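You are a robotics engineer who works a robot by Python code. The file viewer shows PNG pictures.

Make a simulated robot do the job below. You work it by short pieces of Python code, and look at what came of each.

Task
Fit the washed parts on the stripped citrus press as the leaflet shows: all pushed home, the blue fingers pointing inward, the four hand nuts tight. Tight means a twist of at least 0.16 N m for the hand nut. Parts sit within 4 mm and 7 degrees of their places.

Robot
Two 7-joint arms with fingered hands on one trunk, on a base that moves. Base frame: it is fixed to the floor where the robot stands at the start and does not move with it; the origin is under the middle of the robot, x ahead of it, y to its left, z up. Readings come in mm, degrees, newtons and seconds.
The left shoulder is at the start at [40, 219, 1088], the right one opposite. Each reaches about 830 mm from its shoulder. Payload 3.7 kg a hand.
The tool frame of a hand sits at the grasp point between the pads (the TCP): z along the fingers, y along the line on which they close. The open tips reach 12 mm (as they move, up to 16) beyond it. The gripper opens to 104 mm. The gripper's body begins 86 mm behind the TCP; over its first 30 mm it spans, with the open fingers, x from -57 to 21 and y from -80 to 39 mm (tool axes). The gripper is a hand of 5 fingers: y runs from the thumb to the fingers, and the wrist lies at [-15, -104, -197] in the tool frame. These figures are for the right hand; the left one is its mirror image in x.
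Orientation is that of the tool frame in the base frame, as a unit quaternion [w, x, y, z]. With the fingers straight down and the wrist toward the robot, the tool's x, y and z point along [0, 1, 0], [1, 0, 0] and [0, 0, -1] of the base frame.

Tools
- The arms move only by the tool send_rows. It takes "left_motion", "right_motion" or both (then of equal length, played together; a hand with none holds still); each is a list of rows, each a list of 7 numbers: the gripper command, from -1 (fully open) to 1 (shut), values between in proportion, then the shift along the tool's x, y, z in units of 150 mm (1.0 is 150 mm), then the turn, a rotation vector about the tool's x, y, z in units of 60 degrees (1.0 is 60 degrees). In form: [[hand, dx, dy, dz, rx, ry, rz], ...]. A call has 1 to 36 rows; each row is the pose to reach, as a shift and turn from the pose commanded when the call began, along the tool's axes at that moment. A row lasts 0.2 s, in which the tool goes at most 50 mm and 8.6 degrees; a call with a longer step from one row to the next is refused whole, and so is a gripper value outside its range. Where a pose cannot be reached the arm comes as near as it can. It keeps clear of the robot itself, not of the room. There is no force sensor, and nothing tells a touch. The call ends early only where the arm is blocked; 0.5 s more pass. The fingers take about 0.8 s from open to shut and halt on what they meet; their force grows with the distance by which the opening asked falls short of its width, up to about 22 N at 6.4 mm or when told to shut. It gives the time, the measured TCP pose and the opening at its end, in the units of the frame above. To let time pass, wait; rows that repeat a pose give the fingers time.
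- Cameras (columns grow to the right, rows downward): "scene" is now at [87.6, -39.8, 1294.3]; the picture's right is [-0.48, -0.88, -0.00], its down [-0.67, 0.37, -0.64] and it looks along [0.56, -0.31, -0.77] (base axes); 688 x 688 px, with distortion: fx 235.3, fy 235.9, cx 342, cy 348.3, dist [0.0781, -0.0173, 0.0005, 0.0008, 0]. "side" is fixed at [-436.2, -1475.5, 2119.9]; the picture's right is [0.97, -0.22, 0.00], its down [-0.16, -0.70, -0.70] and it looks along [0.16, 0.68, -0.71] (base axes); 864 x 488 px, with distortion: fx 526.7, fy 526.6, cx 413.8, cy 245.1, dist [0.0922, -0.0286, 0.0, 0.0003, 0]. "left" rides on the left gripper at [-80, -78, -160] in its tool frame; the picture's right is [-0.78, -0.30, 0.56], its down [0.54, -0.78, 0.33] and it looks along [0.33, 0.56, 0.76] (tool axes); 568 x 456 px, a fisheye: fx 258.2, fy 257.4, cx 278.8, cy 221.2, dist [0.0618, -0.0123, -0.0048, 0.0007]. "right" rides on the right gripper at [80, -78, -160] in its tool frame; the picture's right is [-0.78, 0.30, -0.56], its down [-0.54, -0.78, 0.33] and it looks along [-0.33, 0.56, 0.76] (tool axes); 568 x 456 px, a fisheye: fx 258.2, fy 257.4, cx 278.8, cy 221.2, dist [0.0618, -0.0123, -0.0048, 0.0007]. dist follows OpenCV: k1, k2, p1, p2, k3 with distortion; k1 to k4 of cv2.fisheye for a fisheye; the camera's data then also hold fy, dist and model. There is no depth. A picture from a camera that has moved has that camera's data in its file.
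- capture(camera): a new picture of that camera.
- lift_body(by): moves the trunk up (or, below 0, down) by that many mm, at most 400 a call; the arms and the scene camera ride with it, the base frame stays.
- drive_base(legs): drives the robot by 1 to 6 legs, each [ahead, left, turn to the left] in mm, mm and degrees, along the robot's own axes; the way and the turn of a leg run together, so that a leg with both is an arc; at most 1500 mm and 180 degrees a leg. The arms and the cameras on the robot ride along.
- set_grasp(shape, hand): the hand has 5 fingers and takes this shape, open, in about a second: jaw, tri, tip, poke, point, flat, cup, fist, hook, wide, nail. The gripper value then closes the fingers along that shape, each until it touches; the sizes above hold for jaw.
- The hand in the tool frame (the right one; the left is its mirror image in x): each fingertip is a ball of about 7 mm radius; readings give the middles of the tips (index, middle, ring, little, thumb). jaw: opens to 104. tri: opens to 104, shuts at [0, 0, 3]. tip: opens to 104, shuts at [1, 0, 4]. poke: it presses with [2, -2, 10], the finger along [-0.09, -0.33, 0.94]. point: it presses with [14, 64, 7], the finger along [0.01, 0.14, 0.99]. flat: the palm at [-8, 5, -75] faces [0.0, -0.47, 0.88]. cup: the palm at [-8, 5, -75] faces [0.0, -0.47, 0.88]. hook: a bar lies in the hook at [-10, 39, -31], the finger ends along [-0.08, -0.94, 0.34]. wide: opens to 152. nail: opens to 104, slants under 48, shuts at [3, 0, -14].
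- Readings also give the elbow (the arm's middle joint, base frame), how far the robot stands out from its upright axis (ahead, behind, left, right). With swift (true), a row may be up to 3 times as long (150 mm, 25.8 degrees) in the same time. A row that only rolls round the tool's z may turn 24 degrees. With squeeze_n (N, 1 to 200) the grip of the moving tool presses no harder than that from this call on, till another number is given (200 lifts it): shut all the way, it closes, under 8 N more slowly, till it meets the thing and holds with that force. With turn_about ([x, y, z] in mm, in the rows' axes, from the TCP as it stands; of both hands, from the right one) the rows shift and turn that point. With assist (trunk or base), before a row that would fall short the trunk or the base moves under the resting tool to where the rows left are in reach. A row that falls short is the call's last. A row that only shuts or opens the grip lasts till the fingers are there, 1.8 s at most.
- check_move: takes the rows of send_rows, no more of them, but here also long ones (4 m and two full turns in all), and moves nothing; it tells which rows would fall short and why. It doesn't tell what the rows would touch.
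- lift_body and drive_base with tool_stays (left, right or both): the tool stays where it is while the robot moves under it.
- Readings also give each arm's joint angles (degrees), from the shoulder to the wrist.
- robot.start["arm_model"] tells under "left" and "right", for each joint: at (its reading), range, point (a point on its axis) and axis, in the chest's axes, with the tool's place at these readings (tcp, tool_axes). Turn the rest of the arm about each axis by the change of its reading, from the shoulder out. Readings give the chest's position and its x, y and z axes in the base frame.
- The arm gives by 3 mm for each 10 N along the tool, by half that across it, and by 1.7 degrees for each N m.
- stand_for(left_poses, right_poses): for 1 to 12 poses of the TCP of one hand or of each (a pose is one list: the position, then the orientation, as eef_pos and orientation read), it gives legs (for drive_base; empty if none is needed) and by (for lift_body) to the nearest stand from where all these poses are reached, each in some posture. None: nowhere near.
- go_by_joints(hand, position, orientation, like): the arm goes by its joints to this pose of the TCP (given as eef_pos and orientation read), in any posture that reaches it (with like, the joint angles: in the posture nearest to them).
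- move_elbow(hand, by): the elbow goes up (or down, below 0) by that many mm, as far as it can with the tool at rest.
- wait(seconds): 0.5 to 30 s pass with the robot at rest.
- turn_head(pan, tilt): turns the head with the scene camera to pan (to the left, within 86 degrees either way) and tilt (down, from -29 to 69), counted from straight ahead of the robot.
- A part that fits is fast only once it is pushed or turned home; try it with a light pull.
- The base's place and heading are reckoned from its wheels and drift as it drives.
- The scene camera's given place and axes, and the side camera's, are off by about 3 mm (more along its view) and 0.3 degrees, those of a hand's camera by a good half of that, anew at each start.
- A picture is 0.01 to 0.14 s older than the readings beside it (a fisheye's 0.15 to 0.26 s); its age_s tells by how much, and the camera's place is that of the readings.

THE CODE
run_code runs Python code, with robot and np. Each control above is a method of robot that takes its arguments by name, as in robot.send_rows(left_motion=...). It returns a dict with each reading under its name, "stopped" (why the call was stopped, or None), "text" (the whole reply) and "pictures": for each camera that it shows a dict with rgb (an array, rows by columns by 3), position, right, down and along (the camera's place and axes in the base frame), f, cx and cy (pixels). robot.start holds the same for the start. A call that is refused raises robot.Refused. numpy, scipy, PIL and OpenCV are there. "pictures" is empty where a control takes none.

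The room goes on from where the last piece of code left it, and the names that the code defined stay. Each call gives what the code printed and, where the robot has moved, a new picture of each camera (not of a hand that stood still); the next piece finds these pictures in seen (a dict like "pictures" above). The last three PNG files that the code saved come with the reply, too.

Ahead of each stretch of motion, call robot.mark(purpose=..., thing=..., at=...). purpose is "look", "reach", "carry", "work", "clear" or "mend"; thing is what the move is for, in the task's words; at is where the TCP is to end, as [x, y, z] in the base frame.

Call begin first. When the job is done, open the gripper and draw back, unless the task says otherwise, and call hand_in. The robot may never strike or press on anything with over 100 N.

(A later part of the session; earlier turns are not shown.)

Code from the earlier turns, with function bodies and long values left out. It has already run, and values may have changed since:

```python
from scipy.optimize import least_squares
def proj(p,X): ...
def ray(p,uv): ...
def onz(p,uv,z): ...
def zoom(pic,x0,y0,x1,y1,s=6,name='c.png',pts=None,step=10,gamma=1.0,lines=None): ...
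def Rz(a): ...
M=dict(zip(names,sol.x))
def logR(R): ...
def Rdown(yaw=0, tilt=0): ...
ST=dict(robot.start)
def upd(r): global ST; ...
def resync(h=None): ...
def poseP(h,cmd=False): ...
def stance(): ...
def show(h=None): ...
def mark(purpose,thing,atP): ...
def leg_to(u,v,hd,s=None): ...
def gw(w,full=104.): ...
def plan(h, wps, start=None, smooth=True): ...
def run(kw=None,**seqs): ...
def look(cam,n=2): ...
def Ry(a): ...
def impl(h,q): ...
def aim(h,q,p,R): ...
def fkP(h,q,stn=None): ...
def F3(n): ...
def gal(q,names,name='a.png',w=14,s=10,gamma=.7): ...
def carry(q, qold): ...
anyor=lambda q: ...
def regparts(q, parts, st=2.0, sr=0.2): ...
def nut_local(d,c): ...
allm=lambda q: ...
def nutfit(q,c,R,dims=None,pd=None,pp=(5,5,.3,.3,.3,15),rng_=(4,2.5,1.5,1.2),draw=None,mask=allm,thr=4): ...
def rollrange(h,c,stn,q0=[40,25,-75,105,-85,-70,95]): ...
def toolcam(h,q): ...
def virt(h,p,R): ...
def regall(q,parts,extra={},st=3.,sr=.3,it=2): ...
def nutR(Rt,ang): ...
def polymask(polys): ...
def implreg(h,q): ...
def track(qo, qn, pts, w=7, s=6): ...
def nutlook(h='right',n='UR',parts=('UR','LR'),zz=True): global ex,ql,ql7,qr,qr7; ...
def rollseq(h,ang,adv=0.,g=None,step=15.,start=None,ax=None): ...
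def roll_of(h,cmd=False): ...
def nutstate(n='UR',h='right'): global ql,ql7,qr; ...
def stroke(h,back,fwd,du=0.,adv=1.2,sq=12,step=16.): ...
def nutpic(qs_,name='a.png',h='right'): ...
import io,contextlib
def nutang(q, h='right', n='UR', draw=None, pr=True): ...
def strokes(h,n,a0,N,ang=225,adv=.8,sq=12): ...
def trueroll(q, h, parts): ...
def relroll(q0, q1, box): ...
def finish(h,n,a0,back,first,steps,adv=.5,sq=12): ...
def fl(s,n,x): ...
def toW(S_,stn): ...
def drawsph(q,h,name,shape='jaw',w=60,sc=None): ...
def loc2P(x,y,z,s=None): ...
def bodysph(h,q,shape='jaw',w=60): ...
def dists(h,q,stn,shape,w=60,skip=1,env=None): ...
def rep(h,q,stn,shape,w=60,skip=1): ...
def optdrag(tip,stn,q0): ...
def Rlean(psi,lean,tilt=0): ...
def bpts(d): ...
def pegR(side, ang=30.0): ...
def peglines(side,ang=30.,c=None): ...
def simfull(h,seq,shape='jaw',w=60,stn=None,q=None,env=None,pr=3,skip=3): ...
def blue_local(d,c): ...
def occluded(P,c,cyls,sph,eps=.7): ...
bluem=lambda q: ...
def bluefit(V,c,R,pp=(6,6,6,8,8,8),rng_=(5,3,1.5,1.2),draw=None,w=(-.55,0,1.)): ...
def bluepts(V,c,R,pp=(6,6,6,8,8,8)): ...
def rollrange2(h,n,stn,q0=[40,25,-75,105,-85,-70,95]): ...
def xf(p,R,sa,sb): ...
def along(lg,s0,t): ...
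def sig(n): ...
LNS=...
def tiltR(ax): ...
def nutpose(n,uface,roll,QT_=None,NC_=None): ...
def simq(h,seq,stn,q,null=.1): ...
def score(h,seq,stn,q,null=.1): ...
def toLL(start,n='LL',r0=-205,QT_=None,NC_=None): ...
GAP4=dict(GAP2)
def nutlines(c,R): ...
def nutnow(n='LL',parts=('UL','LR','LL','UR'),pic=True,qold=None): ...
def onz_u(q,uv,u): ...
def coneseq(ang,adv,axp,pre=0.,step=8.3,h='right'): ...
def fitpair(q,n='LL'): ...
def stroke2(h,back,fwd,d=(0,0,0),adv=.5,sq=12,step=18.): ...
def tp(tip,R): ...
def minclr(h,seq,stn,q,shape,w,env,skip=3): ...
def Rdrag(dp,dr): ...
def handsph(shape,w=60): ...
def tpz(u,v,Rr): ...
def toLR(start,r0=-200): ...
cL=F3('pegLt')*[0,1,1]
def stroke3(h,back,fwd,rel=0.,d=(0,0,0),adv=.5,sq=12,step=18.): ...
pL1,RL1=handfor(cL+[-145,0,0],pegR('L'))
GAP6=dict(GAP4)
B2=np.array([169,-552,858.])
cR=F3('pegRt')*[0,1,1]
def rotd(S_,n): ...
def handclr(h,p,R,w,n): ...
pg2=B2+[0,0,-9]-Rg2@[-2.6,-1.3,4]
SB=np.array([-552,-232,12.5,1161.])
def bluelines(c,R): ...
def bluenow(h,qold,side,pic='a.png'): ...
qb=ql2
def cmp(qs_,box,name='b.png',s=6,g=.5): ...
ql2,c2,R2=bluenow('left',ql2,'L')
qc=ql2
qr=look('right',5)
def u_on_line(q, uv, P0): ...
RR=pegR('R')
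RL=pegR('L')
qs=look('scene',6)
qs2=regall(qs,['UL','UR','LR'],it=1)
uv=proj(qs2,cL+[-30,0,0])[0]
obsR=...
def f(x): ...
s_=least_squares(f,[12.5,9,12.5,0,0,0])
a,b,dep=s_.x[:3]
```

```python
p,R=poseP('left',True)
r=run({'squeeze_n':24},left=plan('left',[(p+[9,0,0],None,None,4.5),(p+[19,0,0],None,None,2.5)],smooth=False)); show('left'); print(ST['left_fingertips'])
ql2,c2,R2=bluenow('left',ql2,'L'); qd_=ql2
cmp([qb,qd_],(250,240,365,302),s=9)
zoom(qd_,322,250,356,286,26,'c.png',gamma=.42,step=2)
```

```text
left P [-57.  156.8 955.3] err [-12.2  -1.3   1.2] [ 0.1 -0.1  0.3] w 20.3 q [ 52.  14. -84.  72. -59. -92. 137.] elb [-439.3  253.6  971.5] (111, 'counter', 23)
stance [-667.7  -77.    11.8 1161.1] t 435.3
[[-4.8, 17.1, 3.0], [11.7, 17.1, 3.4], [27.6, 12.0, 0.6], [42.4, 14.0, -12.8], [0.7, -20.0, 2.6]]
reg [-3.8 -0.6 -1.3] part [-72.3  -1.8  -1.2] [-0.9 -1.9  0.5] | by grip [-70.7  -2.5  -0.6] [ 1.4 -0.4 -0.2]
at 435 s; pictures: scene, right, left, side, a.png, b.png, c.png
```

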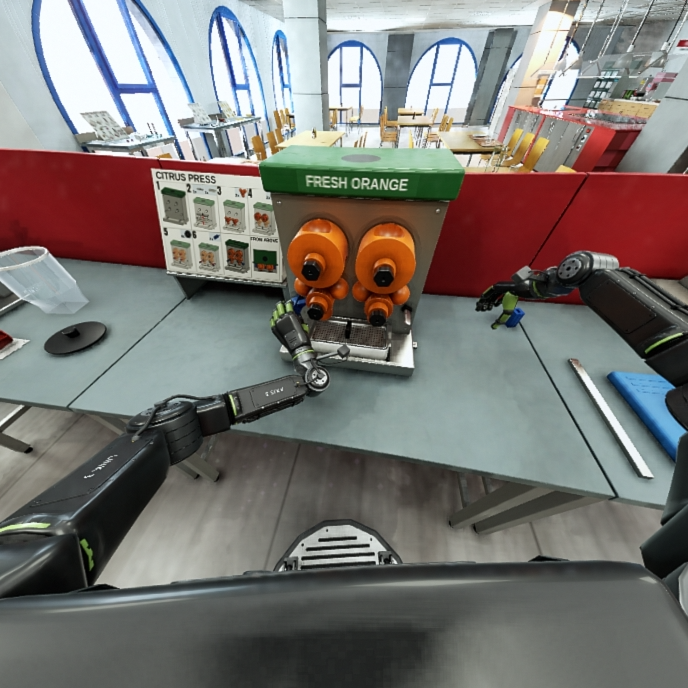

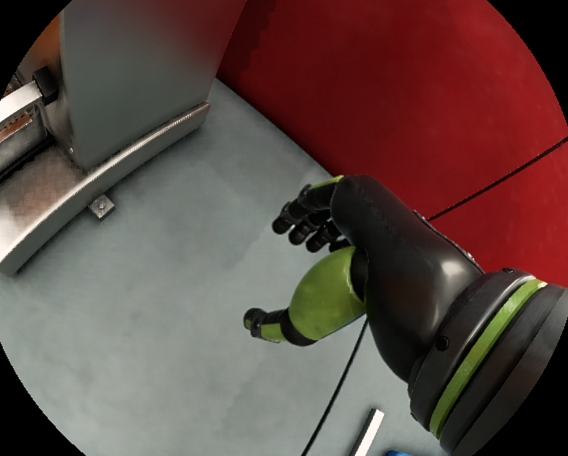

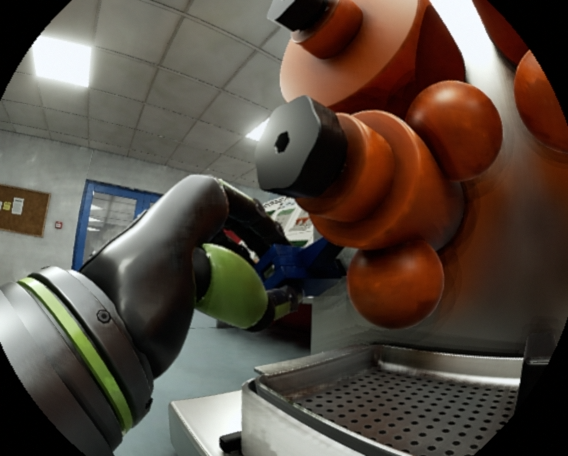

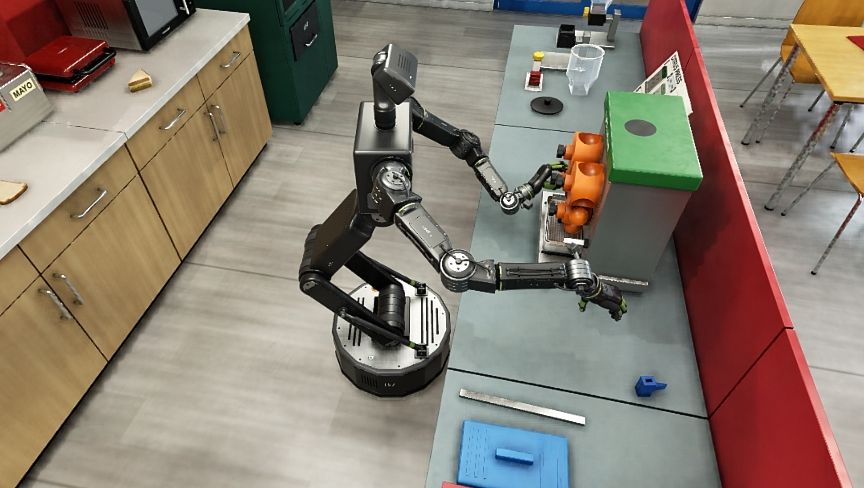

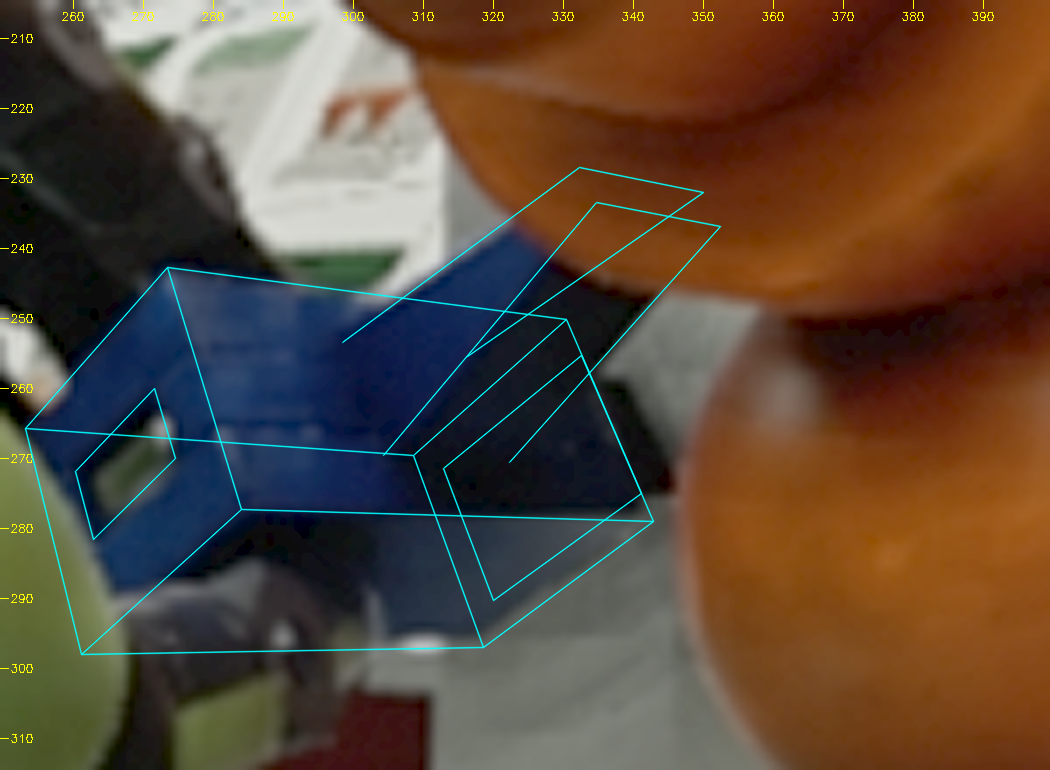

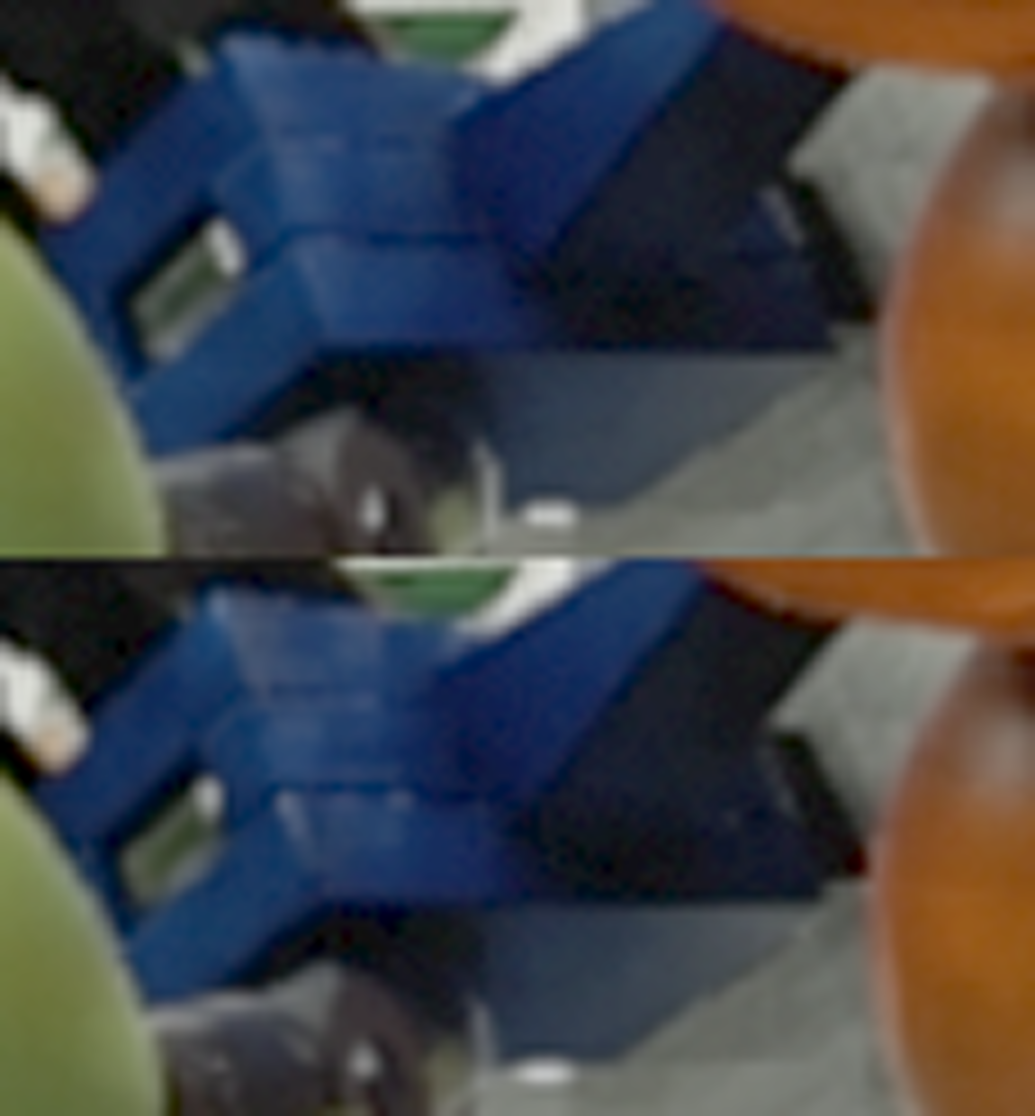

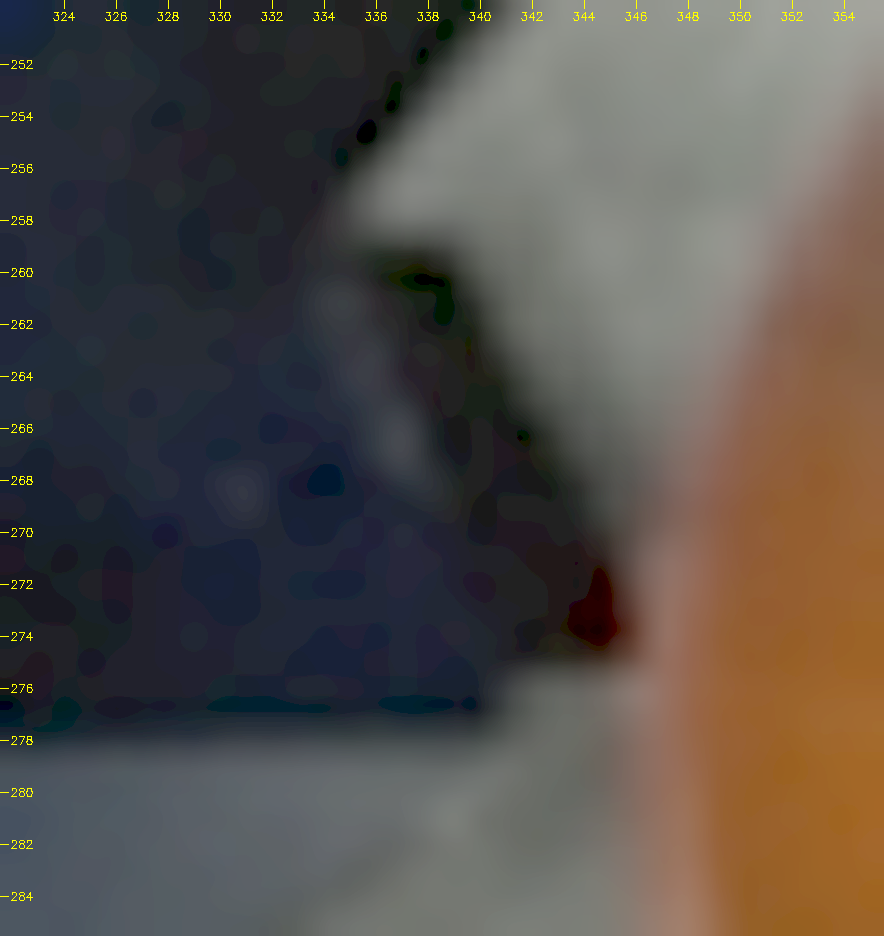

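```python
p,R=poseP('left',True)
r=run(left=plan('left',[(p+[7.5,0,0],None,None,2.5)],smooth=False)); show('left'); print(ST['left_fingertips'])
ql2,c2,R2=bluenow('left',ql2,'L'); qe_=ql2
cmp([qd_,qe_],(250,240,365,302),s=9)
zoom(qe_,322,250,356,286,26,'c.png',gamma=.42,step=2)
```

```text
left P [-50.7 156.3 955.4] err [-13.4  -1.8   1.3] [-0.  -0.2  0.2] w 20.4 q [ 52.  13. -84.  70. -58. -91. 138.] elb [-435.9  249.4  972.4] (109, 'counter', 24)
stance [-667.5  -76.8   11.8 1161.2] t 436.1
[[-4.8, 17.1, 3.0], [10.8, 17.9, 3.4], [27.6, 12.0, 0.6], [42.4, 14.0, -12.8], [2.9, -19.2, 1.6]]
reg [-1.2 -0.3 -2.1] part [-57.9  -1.9   1.1] [ 6.6  4.  -1.2] | by grip [-62.7  -2.3   1.9] [ 2.4 -0.9  0.1]
at 436 s; pictures: scene, left, side, a.png, b.png, c.png
```

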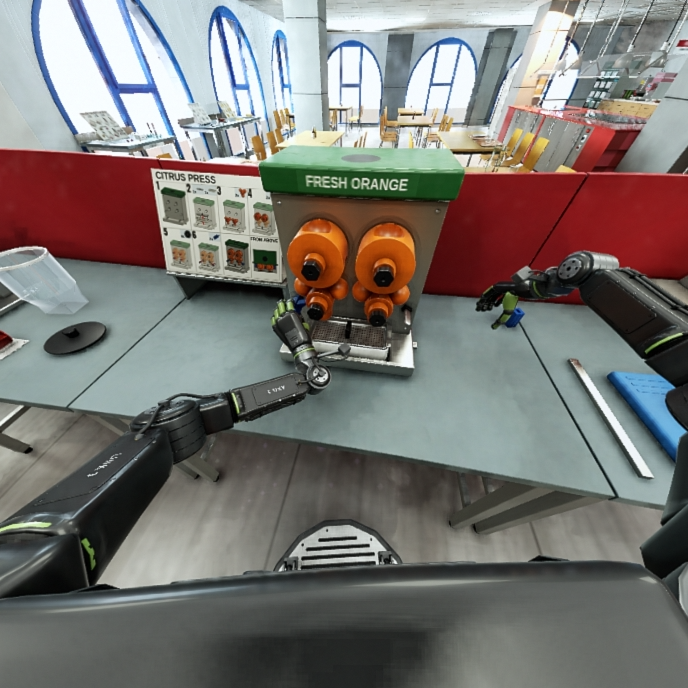

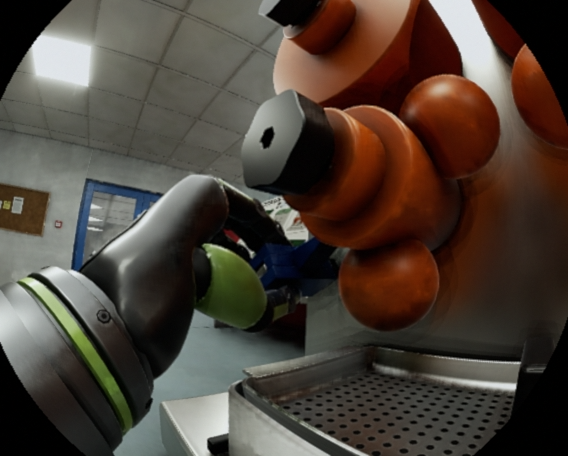

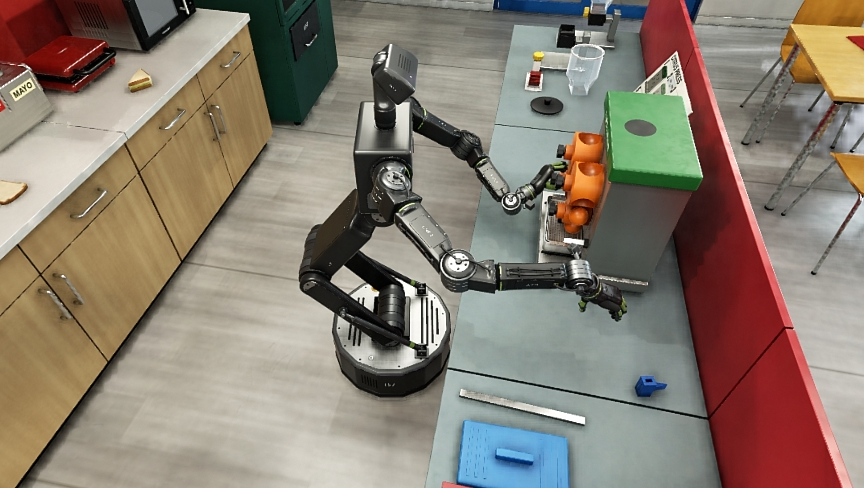

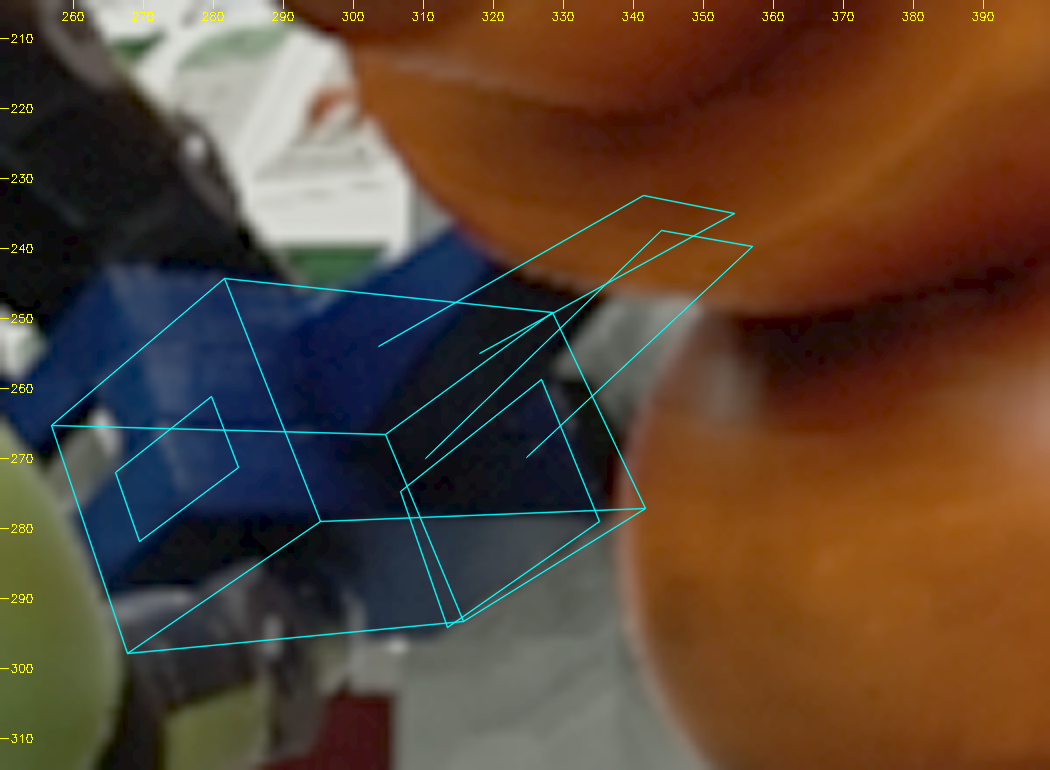

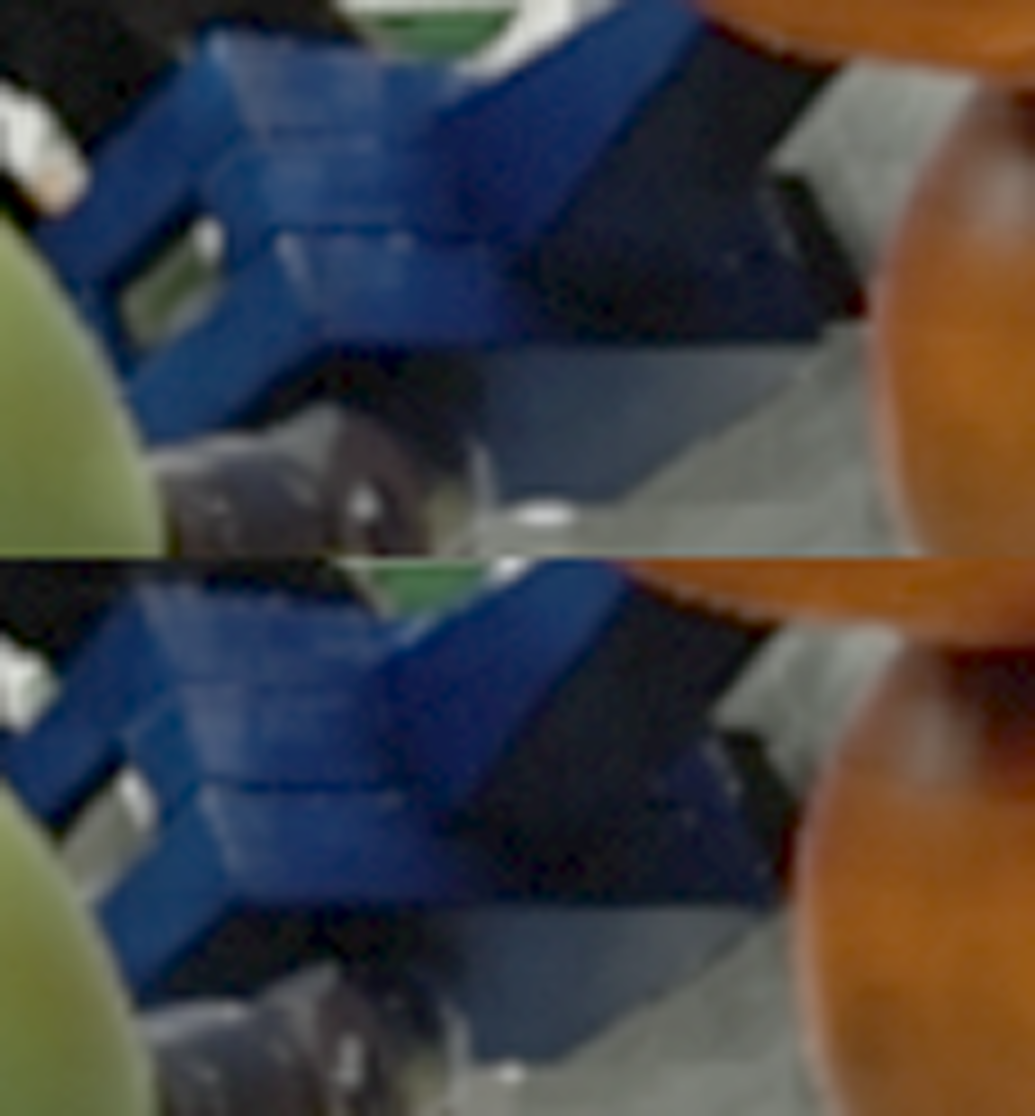

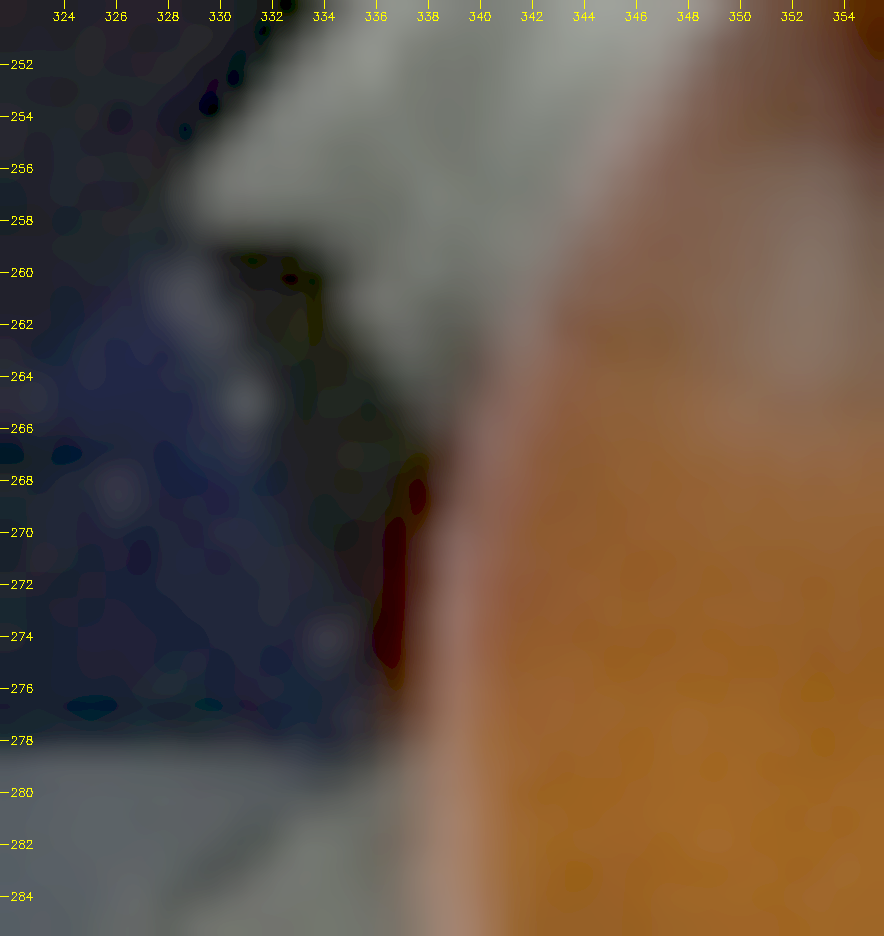

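```python
p,R=poseP('left',True); pm=poseP('left')[0]; print([handclr('left',pm+[2,0,0],R,w,'LL') for w in(28,46)])
p1=p+[-12,-.5,0]; go=gw(46)
sl=[(p+[-6,0,0],R,1.),(p1,R,1.),(p1,R,go)]+plan('left',[(p1+[-45,0,0],R,None,14),(pL1+[-55,45,12],Rdown(5,75)@Ry(15)@Rz(-15),gw(70),30),((-300,305,990),Rdown(-8,30)@Ry(10),gw(80),32)],start=(p1,R,go))
qlc=np.array(ST['left_joint angles'],float); a,qLe=score('left',sl,stance(),qlc); print(len(sl),a,np.round(qLe),minclr('left',sl[6:],stance(),qlc,'jaw',60,GAP6))
s0=stance(); lg=leg_to(*SB[:3]); print(lg)
for tt in np.linspace(0,1,5):
    s=along(lg,s0,tt); o=[]
    for h,q,w in(('left',qLe,80),('right',np.array(ST['right_joint angles']),62)):
        D=dists(h,q,s,'jaw',w,1,GAP4); k=min(D,key=lambda k:D[k].min()); o.append((k,round(D[k].min()),np.round(fkP(h,q,s)[0]).tolist()))
    print(np.round(s),o)
```

```text
[{'rotor': (15, 6), 'counter': 67, 'plate': 53, 'tub': 16, 'body': 39, 'drums': 39}, {'rotor': (15, 6), 'counter': 67, 'plate': 53, 'tub': 16, 'body': 39, 'drums': 37}]
19 {'q6': -35, 'ch': 97, 'mg': 4, 'e': np.float64(0.0), 'dq': 13} [ 26.  95. -42. 139.  10. -35.  73.] (5, 'rot', 0, 52)
[80.17824532691286, -176.0057113217609, 0.6692559188117873]
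[-667.  -77.   12. 1161.] [('counter', 168, [-300.0, 305.0, 990.0]), ('counter', 119, [28.0, -391.0, 931.0])]
[-639. -116.   12. 1161.] [('counter', 168, [-272.0, 267.0, 990.0]), ('blue2', 106, [57.0, -428.0, 931.0])]
[-610. -155.   12. 1161.] [('rot', 127, [-245.0, 229.0, 990.0]), ('blue2', 78, [87.0, -464.0, 931.0])]
[-581. -193.   12. 1161.] [('LL', 83, [-217.0, 192.0, 990.0]), ('blue2', 61, [117.0, -501.0, 931.0])]
[-552. -232.   12. 1161.] [('LL', 36, [-189.0, 154.0, 990.0]), ('blue2', 58, [147.0, -538.0, 931.0])]
at 436 s; pictures: none, as the robot has not moved
```

```python
sl=[(p+[-6,0,0],R,1.),(p1,R,1.),(p1,R,go)]+plan('left',[(p1+[-50,0,0],R,None,14),(pL1+[-62,48,12],Rdown(5,75)@Ry(15)@Rz(-15),gw(70),30),((-325,365,985),Rdown(-5,40)@Ry(10),gw(80),34)],start=(p1,R,go))
a,qLe=score('left',sl,stance(),qlc); print(len(sl),a,np.round(qLe),{k:round(d.min()) for k,d in dists('left',qLe,SB,'jaw',80,1,GAP4).items() if d.min()<120})
mark('clear','blue finger 1',sl[-1][0])
r=run(left=sl); show('left')
ql=look('left',5); qs=look('scene',5); qs2=regall(qs,['UL','UR','LL','LR'],it=1)
with contextlib.redirect_stdout(io.StringIO()): ql2=regall(ql,['UL','LL'],it=1)
c2,R2=bluefit([ql2,qs2],cL+[-70,0,0],pegR('L'),pp=(4,2,2,3,3,3),rng_=(3,2,1.5,1.2)); print(c2-cL,np.degrees(logR(pegR('L').T@R2)))
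uv=proj(ql2,cL+[-40,0,0])[0]; zoom(ql2,uv[0]-40,uv[1]-35,uv[0]+40,uv[1]+35,12,'a.png',gamma=.55,step=10)
uv=proj(qs2,cL+[-40,0,0])[0]; zoom(qs2,uv[0]-22,uv[1]-22,uv[0]+22,uv[1]+24,20,'c.png',gamma=.6,step=5,lines=bluelines(cL+[-69.5,0,0],pegR('L')))
```

```text
19 {'q6': -35, 'ch': 97, 'mg': 8, 'e': np.float64(0.0), 'dq': 13} [ 16. 109. -52. 134. -49. -35. 132.] {'drums': 106, 'rot': 100, 'UL': 113, 'LL': 107, 'pegL': 111}
left P [-325.4  365.5  986. ] err [-0.4  0.5  1. ] [ 0.  -0.1  0.2] w 78.7 q [ 58. 105. -86. 135. -37. -26. 113.] elb [-788.4  441.9 1194.5] (189, 'counter', 243)
stance [-663.7  -74.2   11.8 1161. ] t 441.5
reg [-0.7  0.1  1.1] [-0.05, 0.05, 0.02] res [[-0.1, -0.3], [-0.0, -0.4], [0.2, 0.5], [-0.1, 0.4]]
part c [-71.  159.3 951.9] axis [-1.0, -0.017, -0.004] x [0.012, -0.857, 0.515] dims [16.  14.2 58.9  8.5  4.2 53.   7.   2.1 20.5 38.9] n 189 med 0.31
[-71.   -2.6  -0.2] [0.7 0.7 1. ]
at 442 s; pictures: scene, right, left, side, a.png, c.png
```

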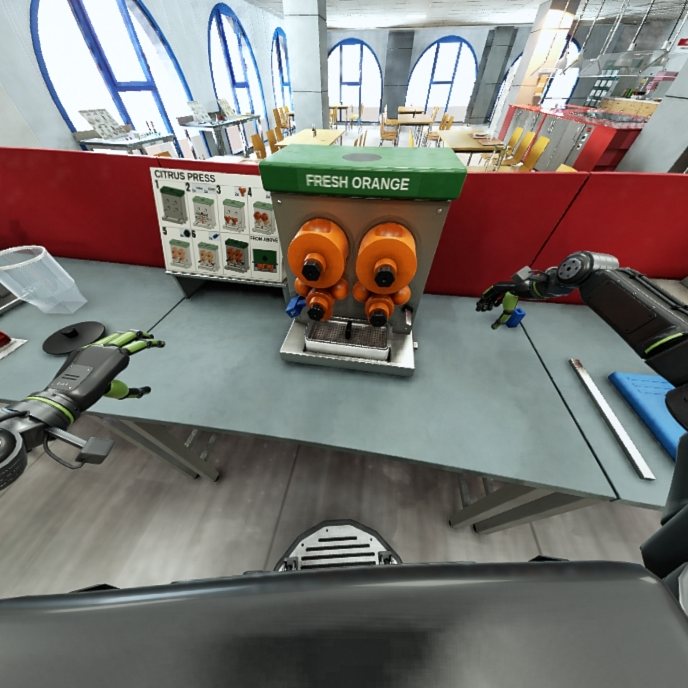

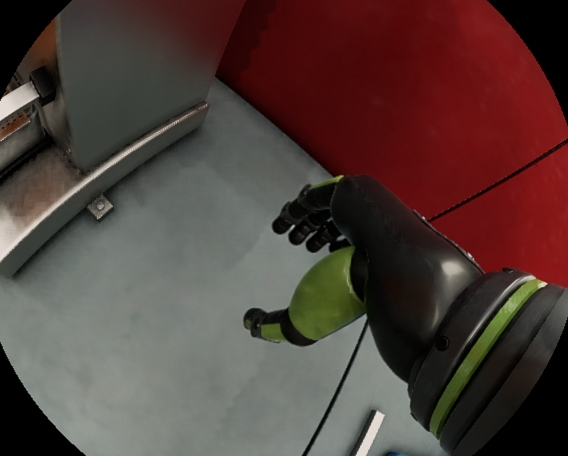

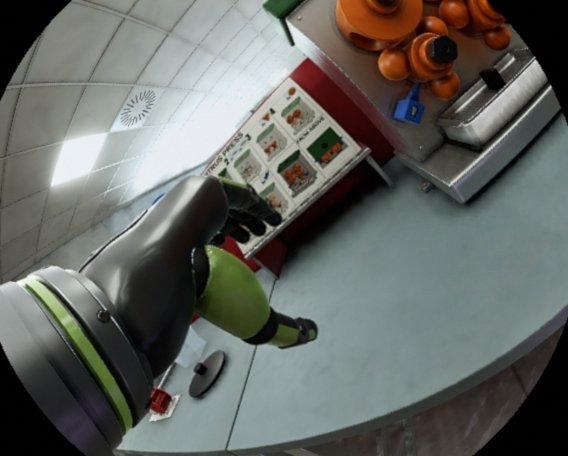

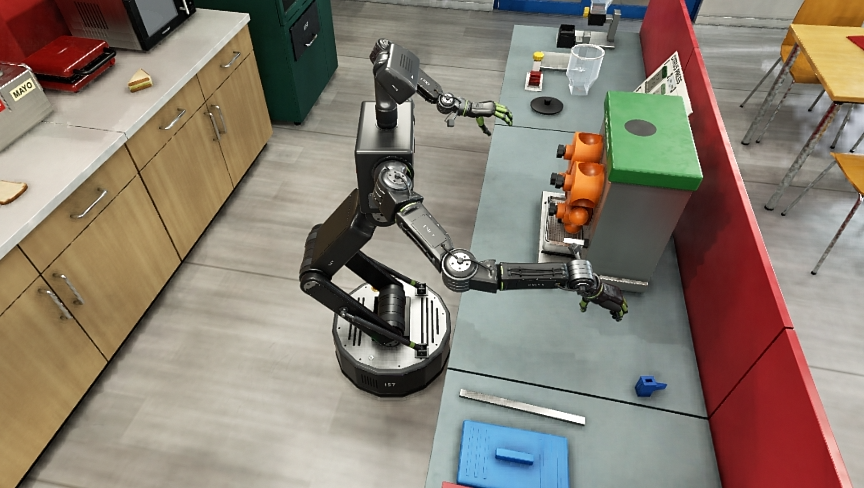

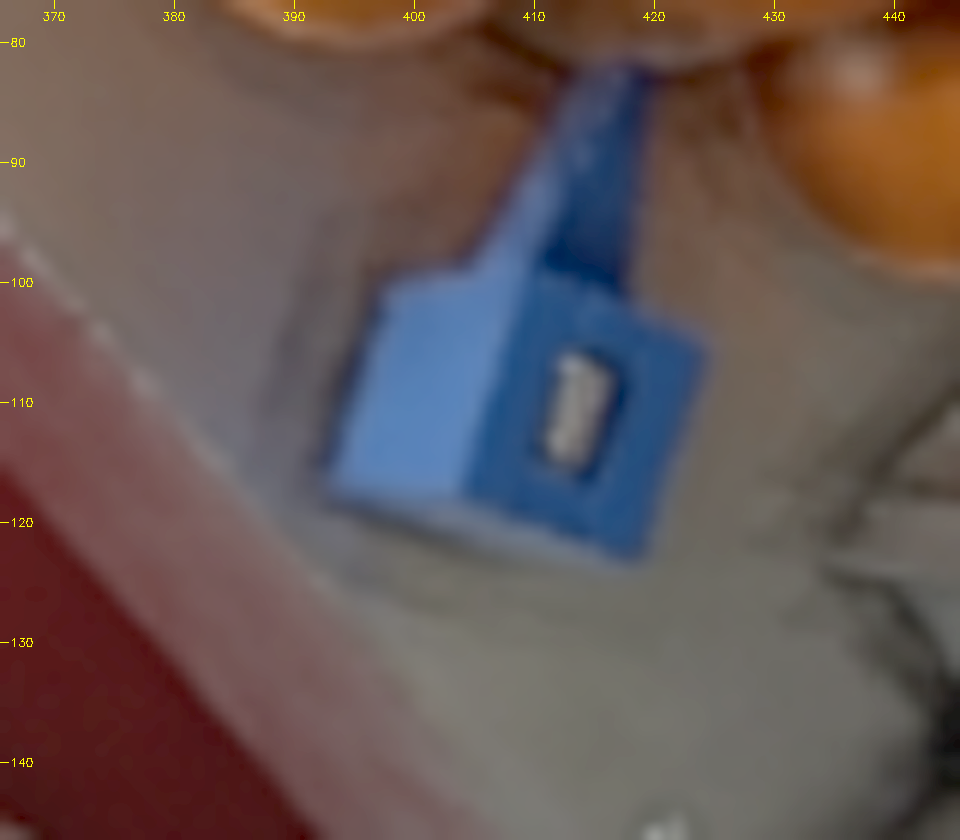

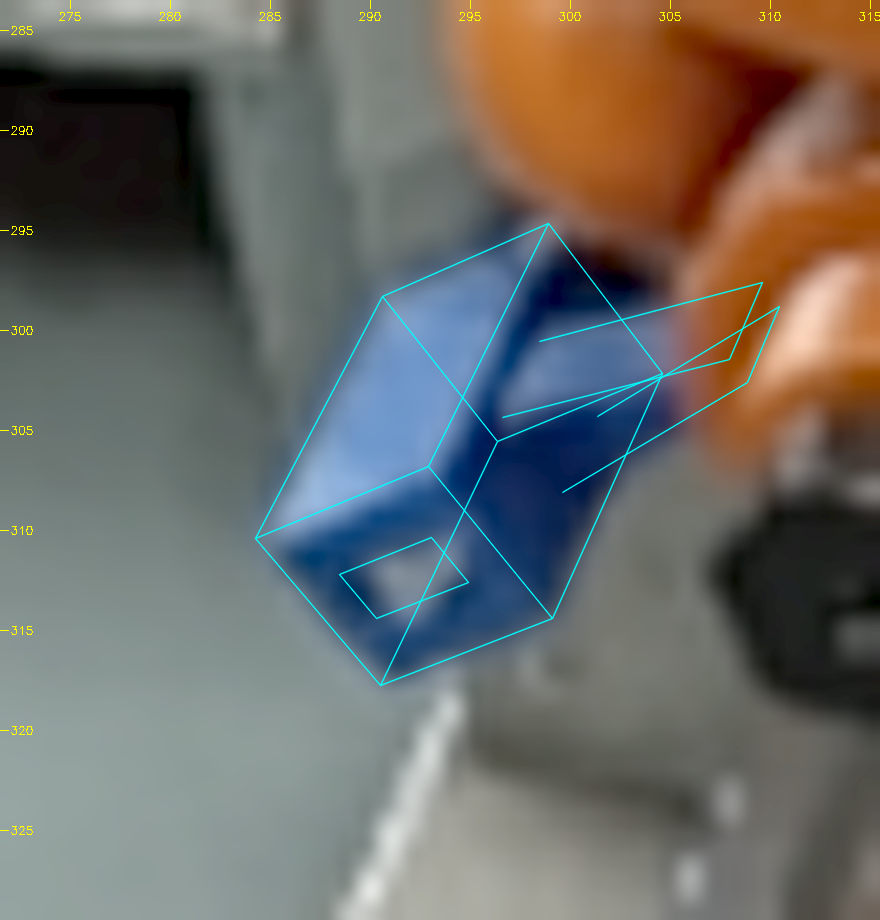

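```python
mark('reach','blue finger 2',pg2)
lg=leg_to(*SB[:3]); print(lg)
r=upd(robot.drive_base(legs=[lg])); resync(); show()
qr=look('right',5); qs=look('scene',5); qs2=regall(qs,['UL','UR','LL','LR'],it=1)
cb,Rb=bluefit([qr],B2,Rz(15),pp=(8,8,.1,.3,.3,10),draw='a.png')
```

```text
[75.96004614952494, -177.76555029718403, 0.6692559188117873]
left P [-216.2  208.6  986. ] err [0. 0. 0.] [0. 0. 0.] w 78.7 q [ 58. 105. -86. 135. -36. -27. 113.] elb [-679.1  282.  1196.6] (188, 'counter', 216)
right P [ 146.7 -545.6  927.3] err [0. 0. 0.] [0. 0. 0.] w 61.0 q [ 72.  57. -66.  59.  87. -56.  -4.] elb [-239.4 -653.3 1112.3] (196, 'wall', 192)
stance [-551.  -235.1   12.1 1160.8] t 443.6
reg [-2.5  0.6  2.1] [-0.01, 0.04, 0.13] res [[-0.3, -0.1], [-0.1, -0.3], [0.1, 0.1], [0.3, 0.4]]
part c [ 170.7 -555.4  858. ] axis [-0.03, 0.025, 0.999] x [0.973, 0.231, 0.024] dims [16.  14.2 58.9  8.5  4.2 53.   7.   2.1 20.5 38.9] n 110 med 0.33
at 444 s; pictures: scene, right, left, side, a.png
```

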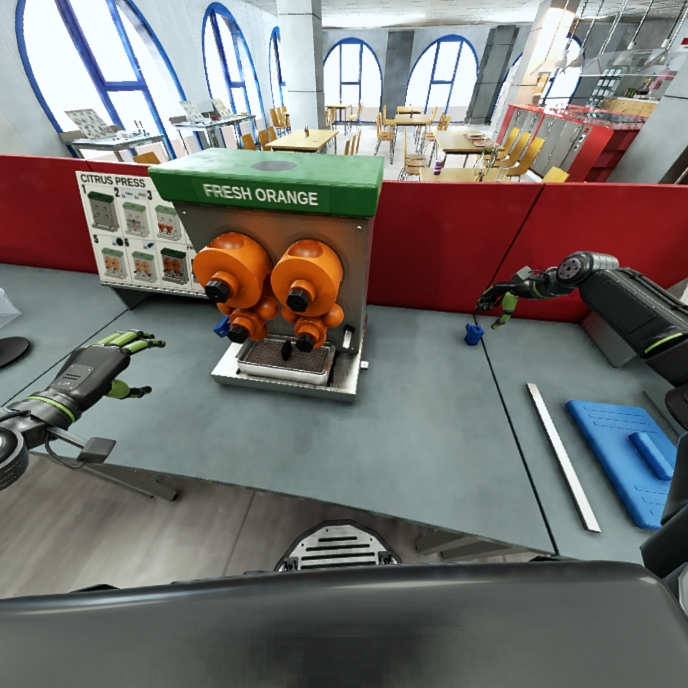

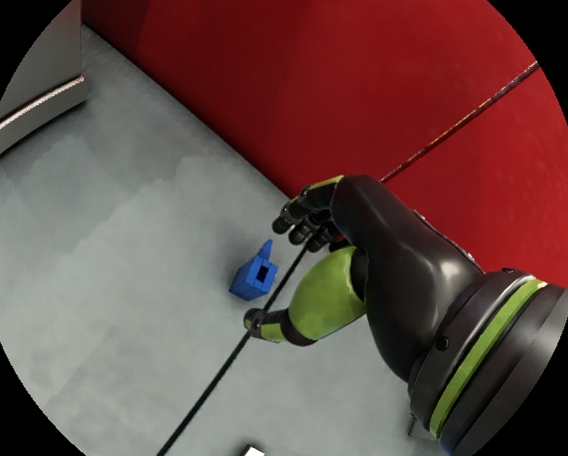

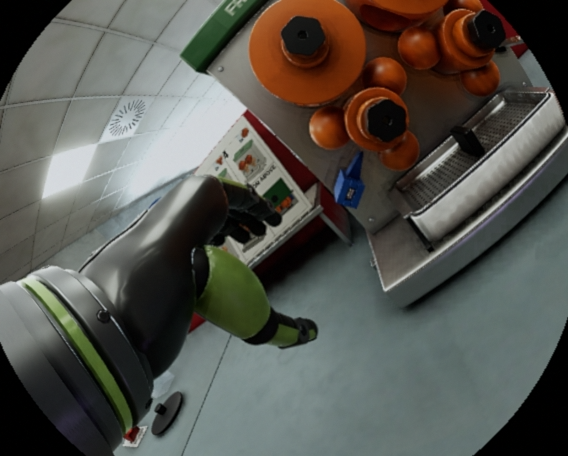

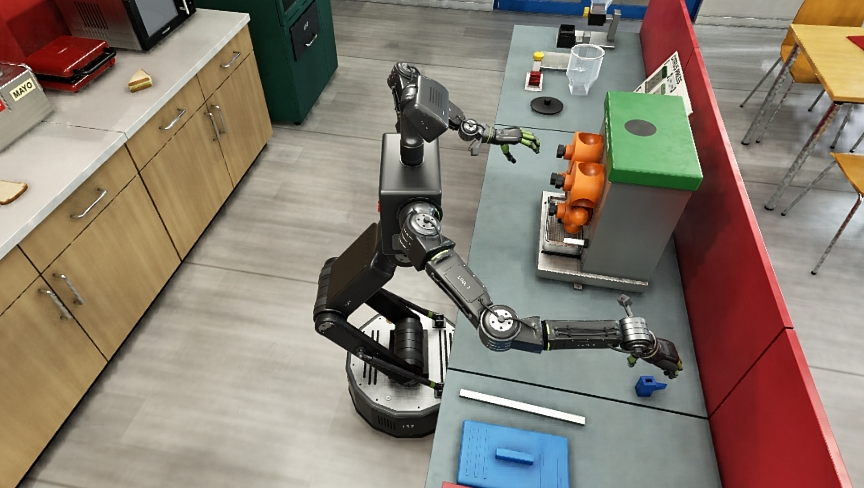

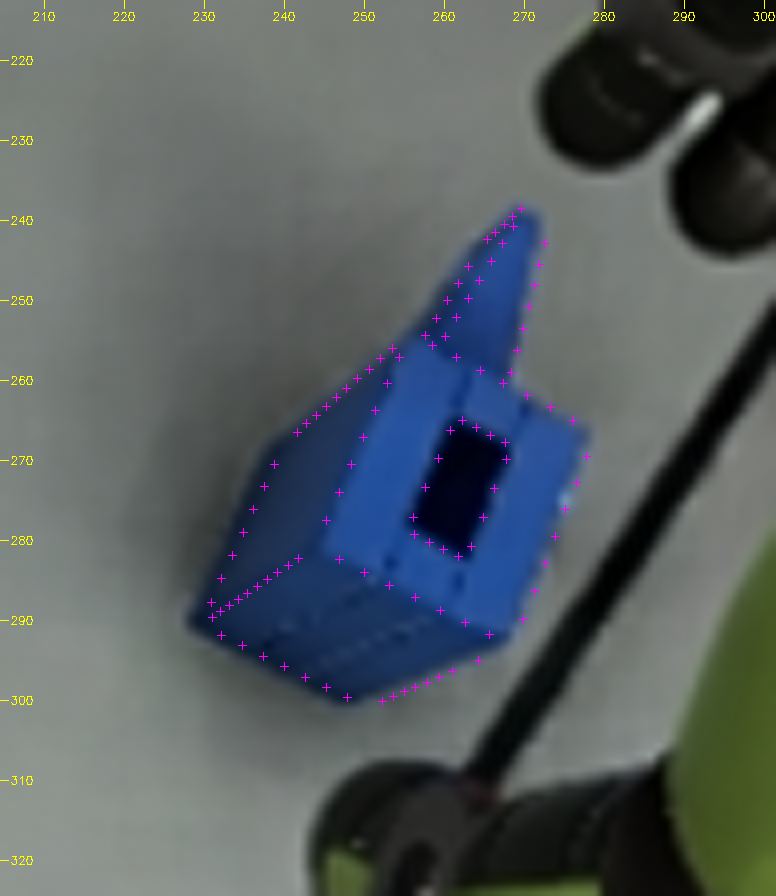

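```python
T=np.array([onz(qr,uv,858.) for uv in((255.5,254.5),(278.3,266),(268.7,292),(245,281))]); print(T.mean(0),[round(float(np.linalg.norm(T[i]-T[i-1])),1) for i in range(4)],np.degrees(np.arctan2(*(T[0]+T[1]-T[2]-T[3])[1::-1])))
Bt=np.array([onz(qr,uv,799.3) for uv in((238,268),(248,300.5),(228,290))]); print(Bt,'vs',T[[0,2,3]])
print('tip',onz(qr,(271,238.5),858-20.5))
cb2,Rb2=bluefit([qr,qs2],np.array([*T.mean(0)]),Rz(14),pp=(8,8,3,.1,.1,10))
```

```text
[ 171.1 -555.2  858. ] [31.3, 27.9, 31.2, 27.1] 14.472583225443918
[[ 182.8 -537.4  799.3]
 [ 158.6 -571.6  799.3]
 [ 152.7 -544.6  799.3]] vs [[ 182.5 -537.8  858. ]
 [ 159.6 -572.1  858. ]
 [ 152.3 -546.   858. ]]
tip [ 223.2 -542.6  837.5]
part c [ 172.1 -555.8  854.9] axis [-0.027, 0.024, 0.999] x [0.973, 0.229, 0.021] dims [16.  14.2 58.9  8.5  4.2 53.   7.   2.1 20.5 38.9] n 196 med 0.43
at 444 s; pictures: none, as the robot has not moved
```

```python
B2=np.array([171.,-555.2,858.]); Rg2=Rlean(14,8); tgt=B2+[0,0,-8.3]-Rg2@[-3.1,1.,4]
pg,Rg=aim('right',qr,tgt,Rg2); print(pg)
s=plan('right',[(pg+[0,0,28],Rg,gw(54),22),(pg,Rg,gw(52),10)]); print(score('right',s,stance(),np.array(ST['right_joint angles'],float)))
mark('reach','blue finger 2',pg)
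r=run(right=s); show('right')
qr=look('right',4); pi_,Ri_=impl('right',qr); print(pi_-tgt,ST['right_fingertips'])
cb,Rb=bluefit([qr],B2,Rz(14),pp=(4,4,.1,.3,.3,4)); print('in tool',Ri_.T@(cb+[0,0,-8.3]-pi_))
zoom(qr,215,195,335,335,7,'a.png',lines=bluelines(B2,Rz(14)),gamma=.6)
```

```text
[ 171.6 -550.6  854.3]
({'q6': -51, 'ch': 189, 'mg': 39, 'e': np.float64(0.0), 'dq': 5}, array([ 65.6,  46.9, -59.1,  40.6,  87.3, -51.1, -15.8]))
right P [ 169.3 -550.   855.3] err [-2.3  0.6  1. ] [-0.   0.2 -0. ] w 52.2 q [ 67.  48. -63.  42.  90. -50. -15.] elb [-215.5 -615.7 1080.4] (191, 'counter', 165)
stance [-551.5 -233.3   12.1 1160.9] t 446.0
[-0.5  0.6  0.8] [[6.6, 33.3, 4.6], [-11.5, 32.3, 4.0], [-28.4, 33.4, 0.0], [-41.8, 34.9, -11.8], [0.3, -33.9, 2.5]]
part c [ 171.8 -553.7  858. ] axis [-0.017, 0.013, 1.0] x [0.973, 0.23, 0.014] dims [16.  14.2 58.9  8.5  4.2 53.   7.   2.1 20.5 38.9] n 83 med 0.3
in tool [-2.7  2.5  4.8]
at 446 s; pictures: scene, right, side, a.png
```

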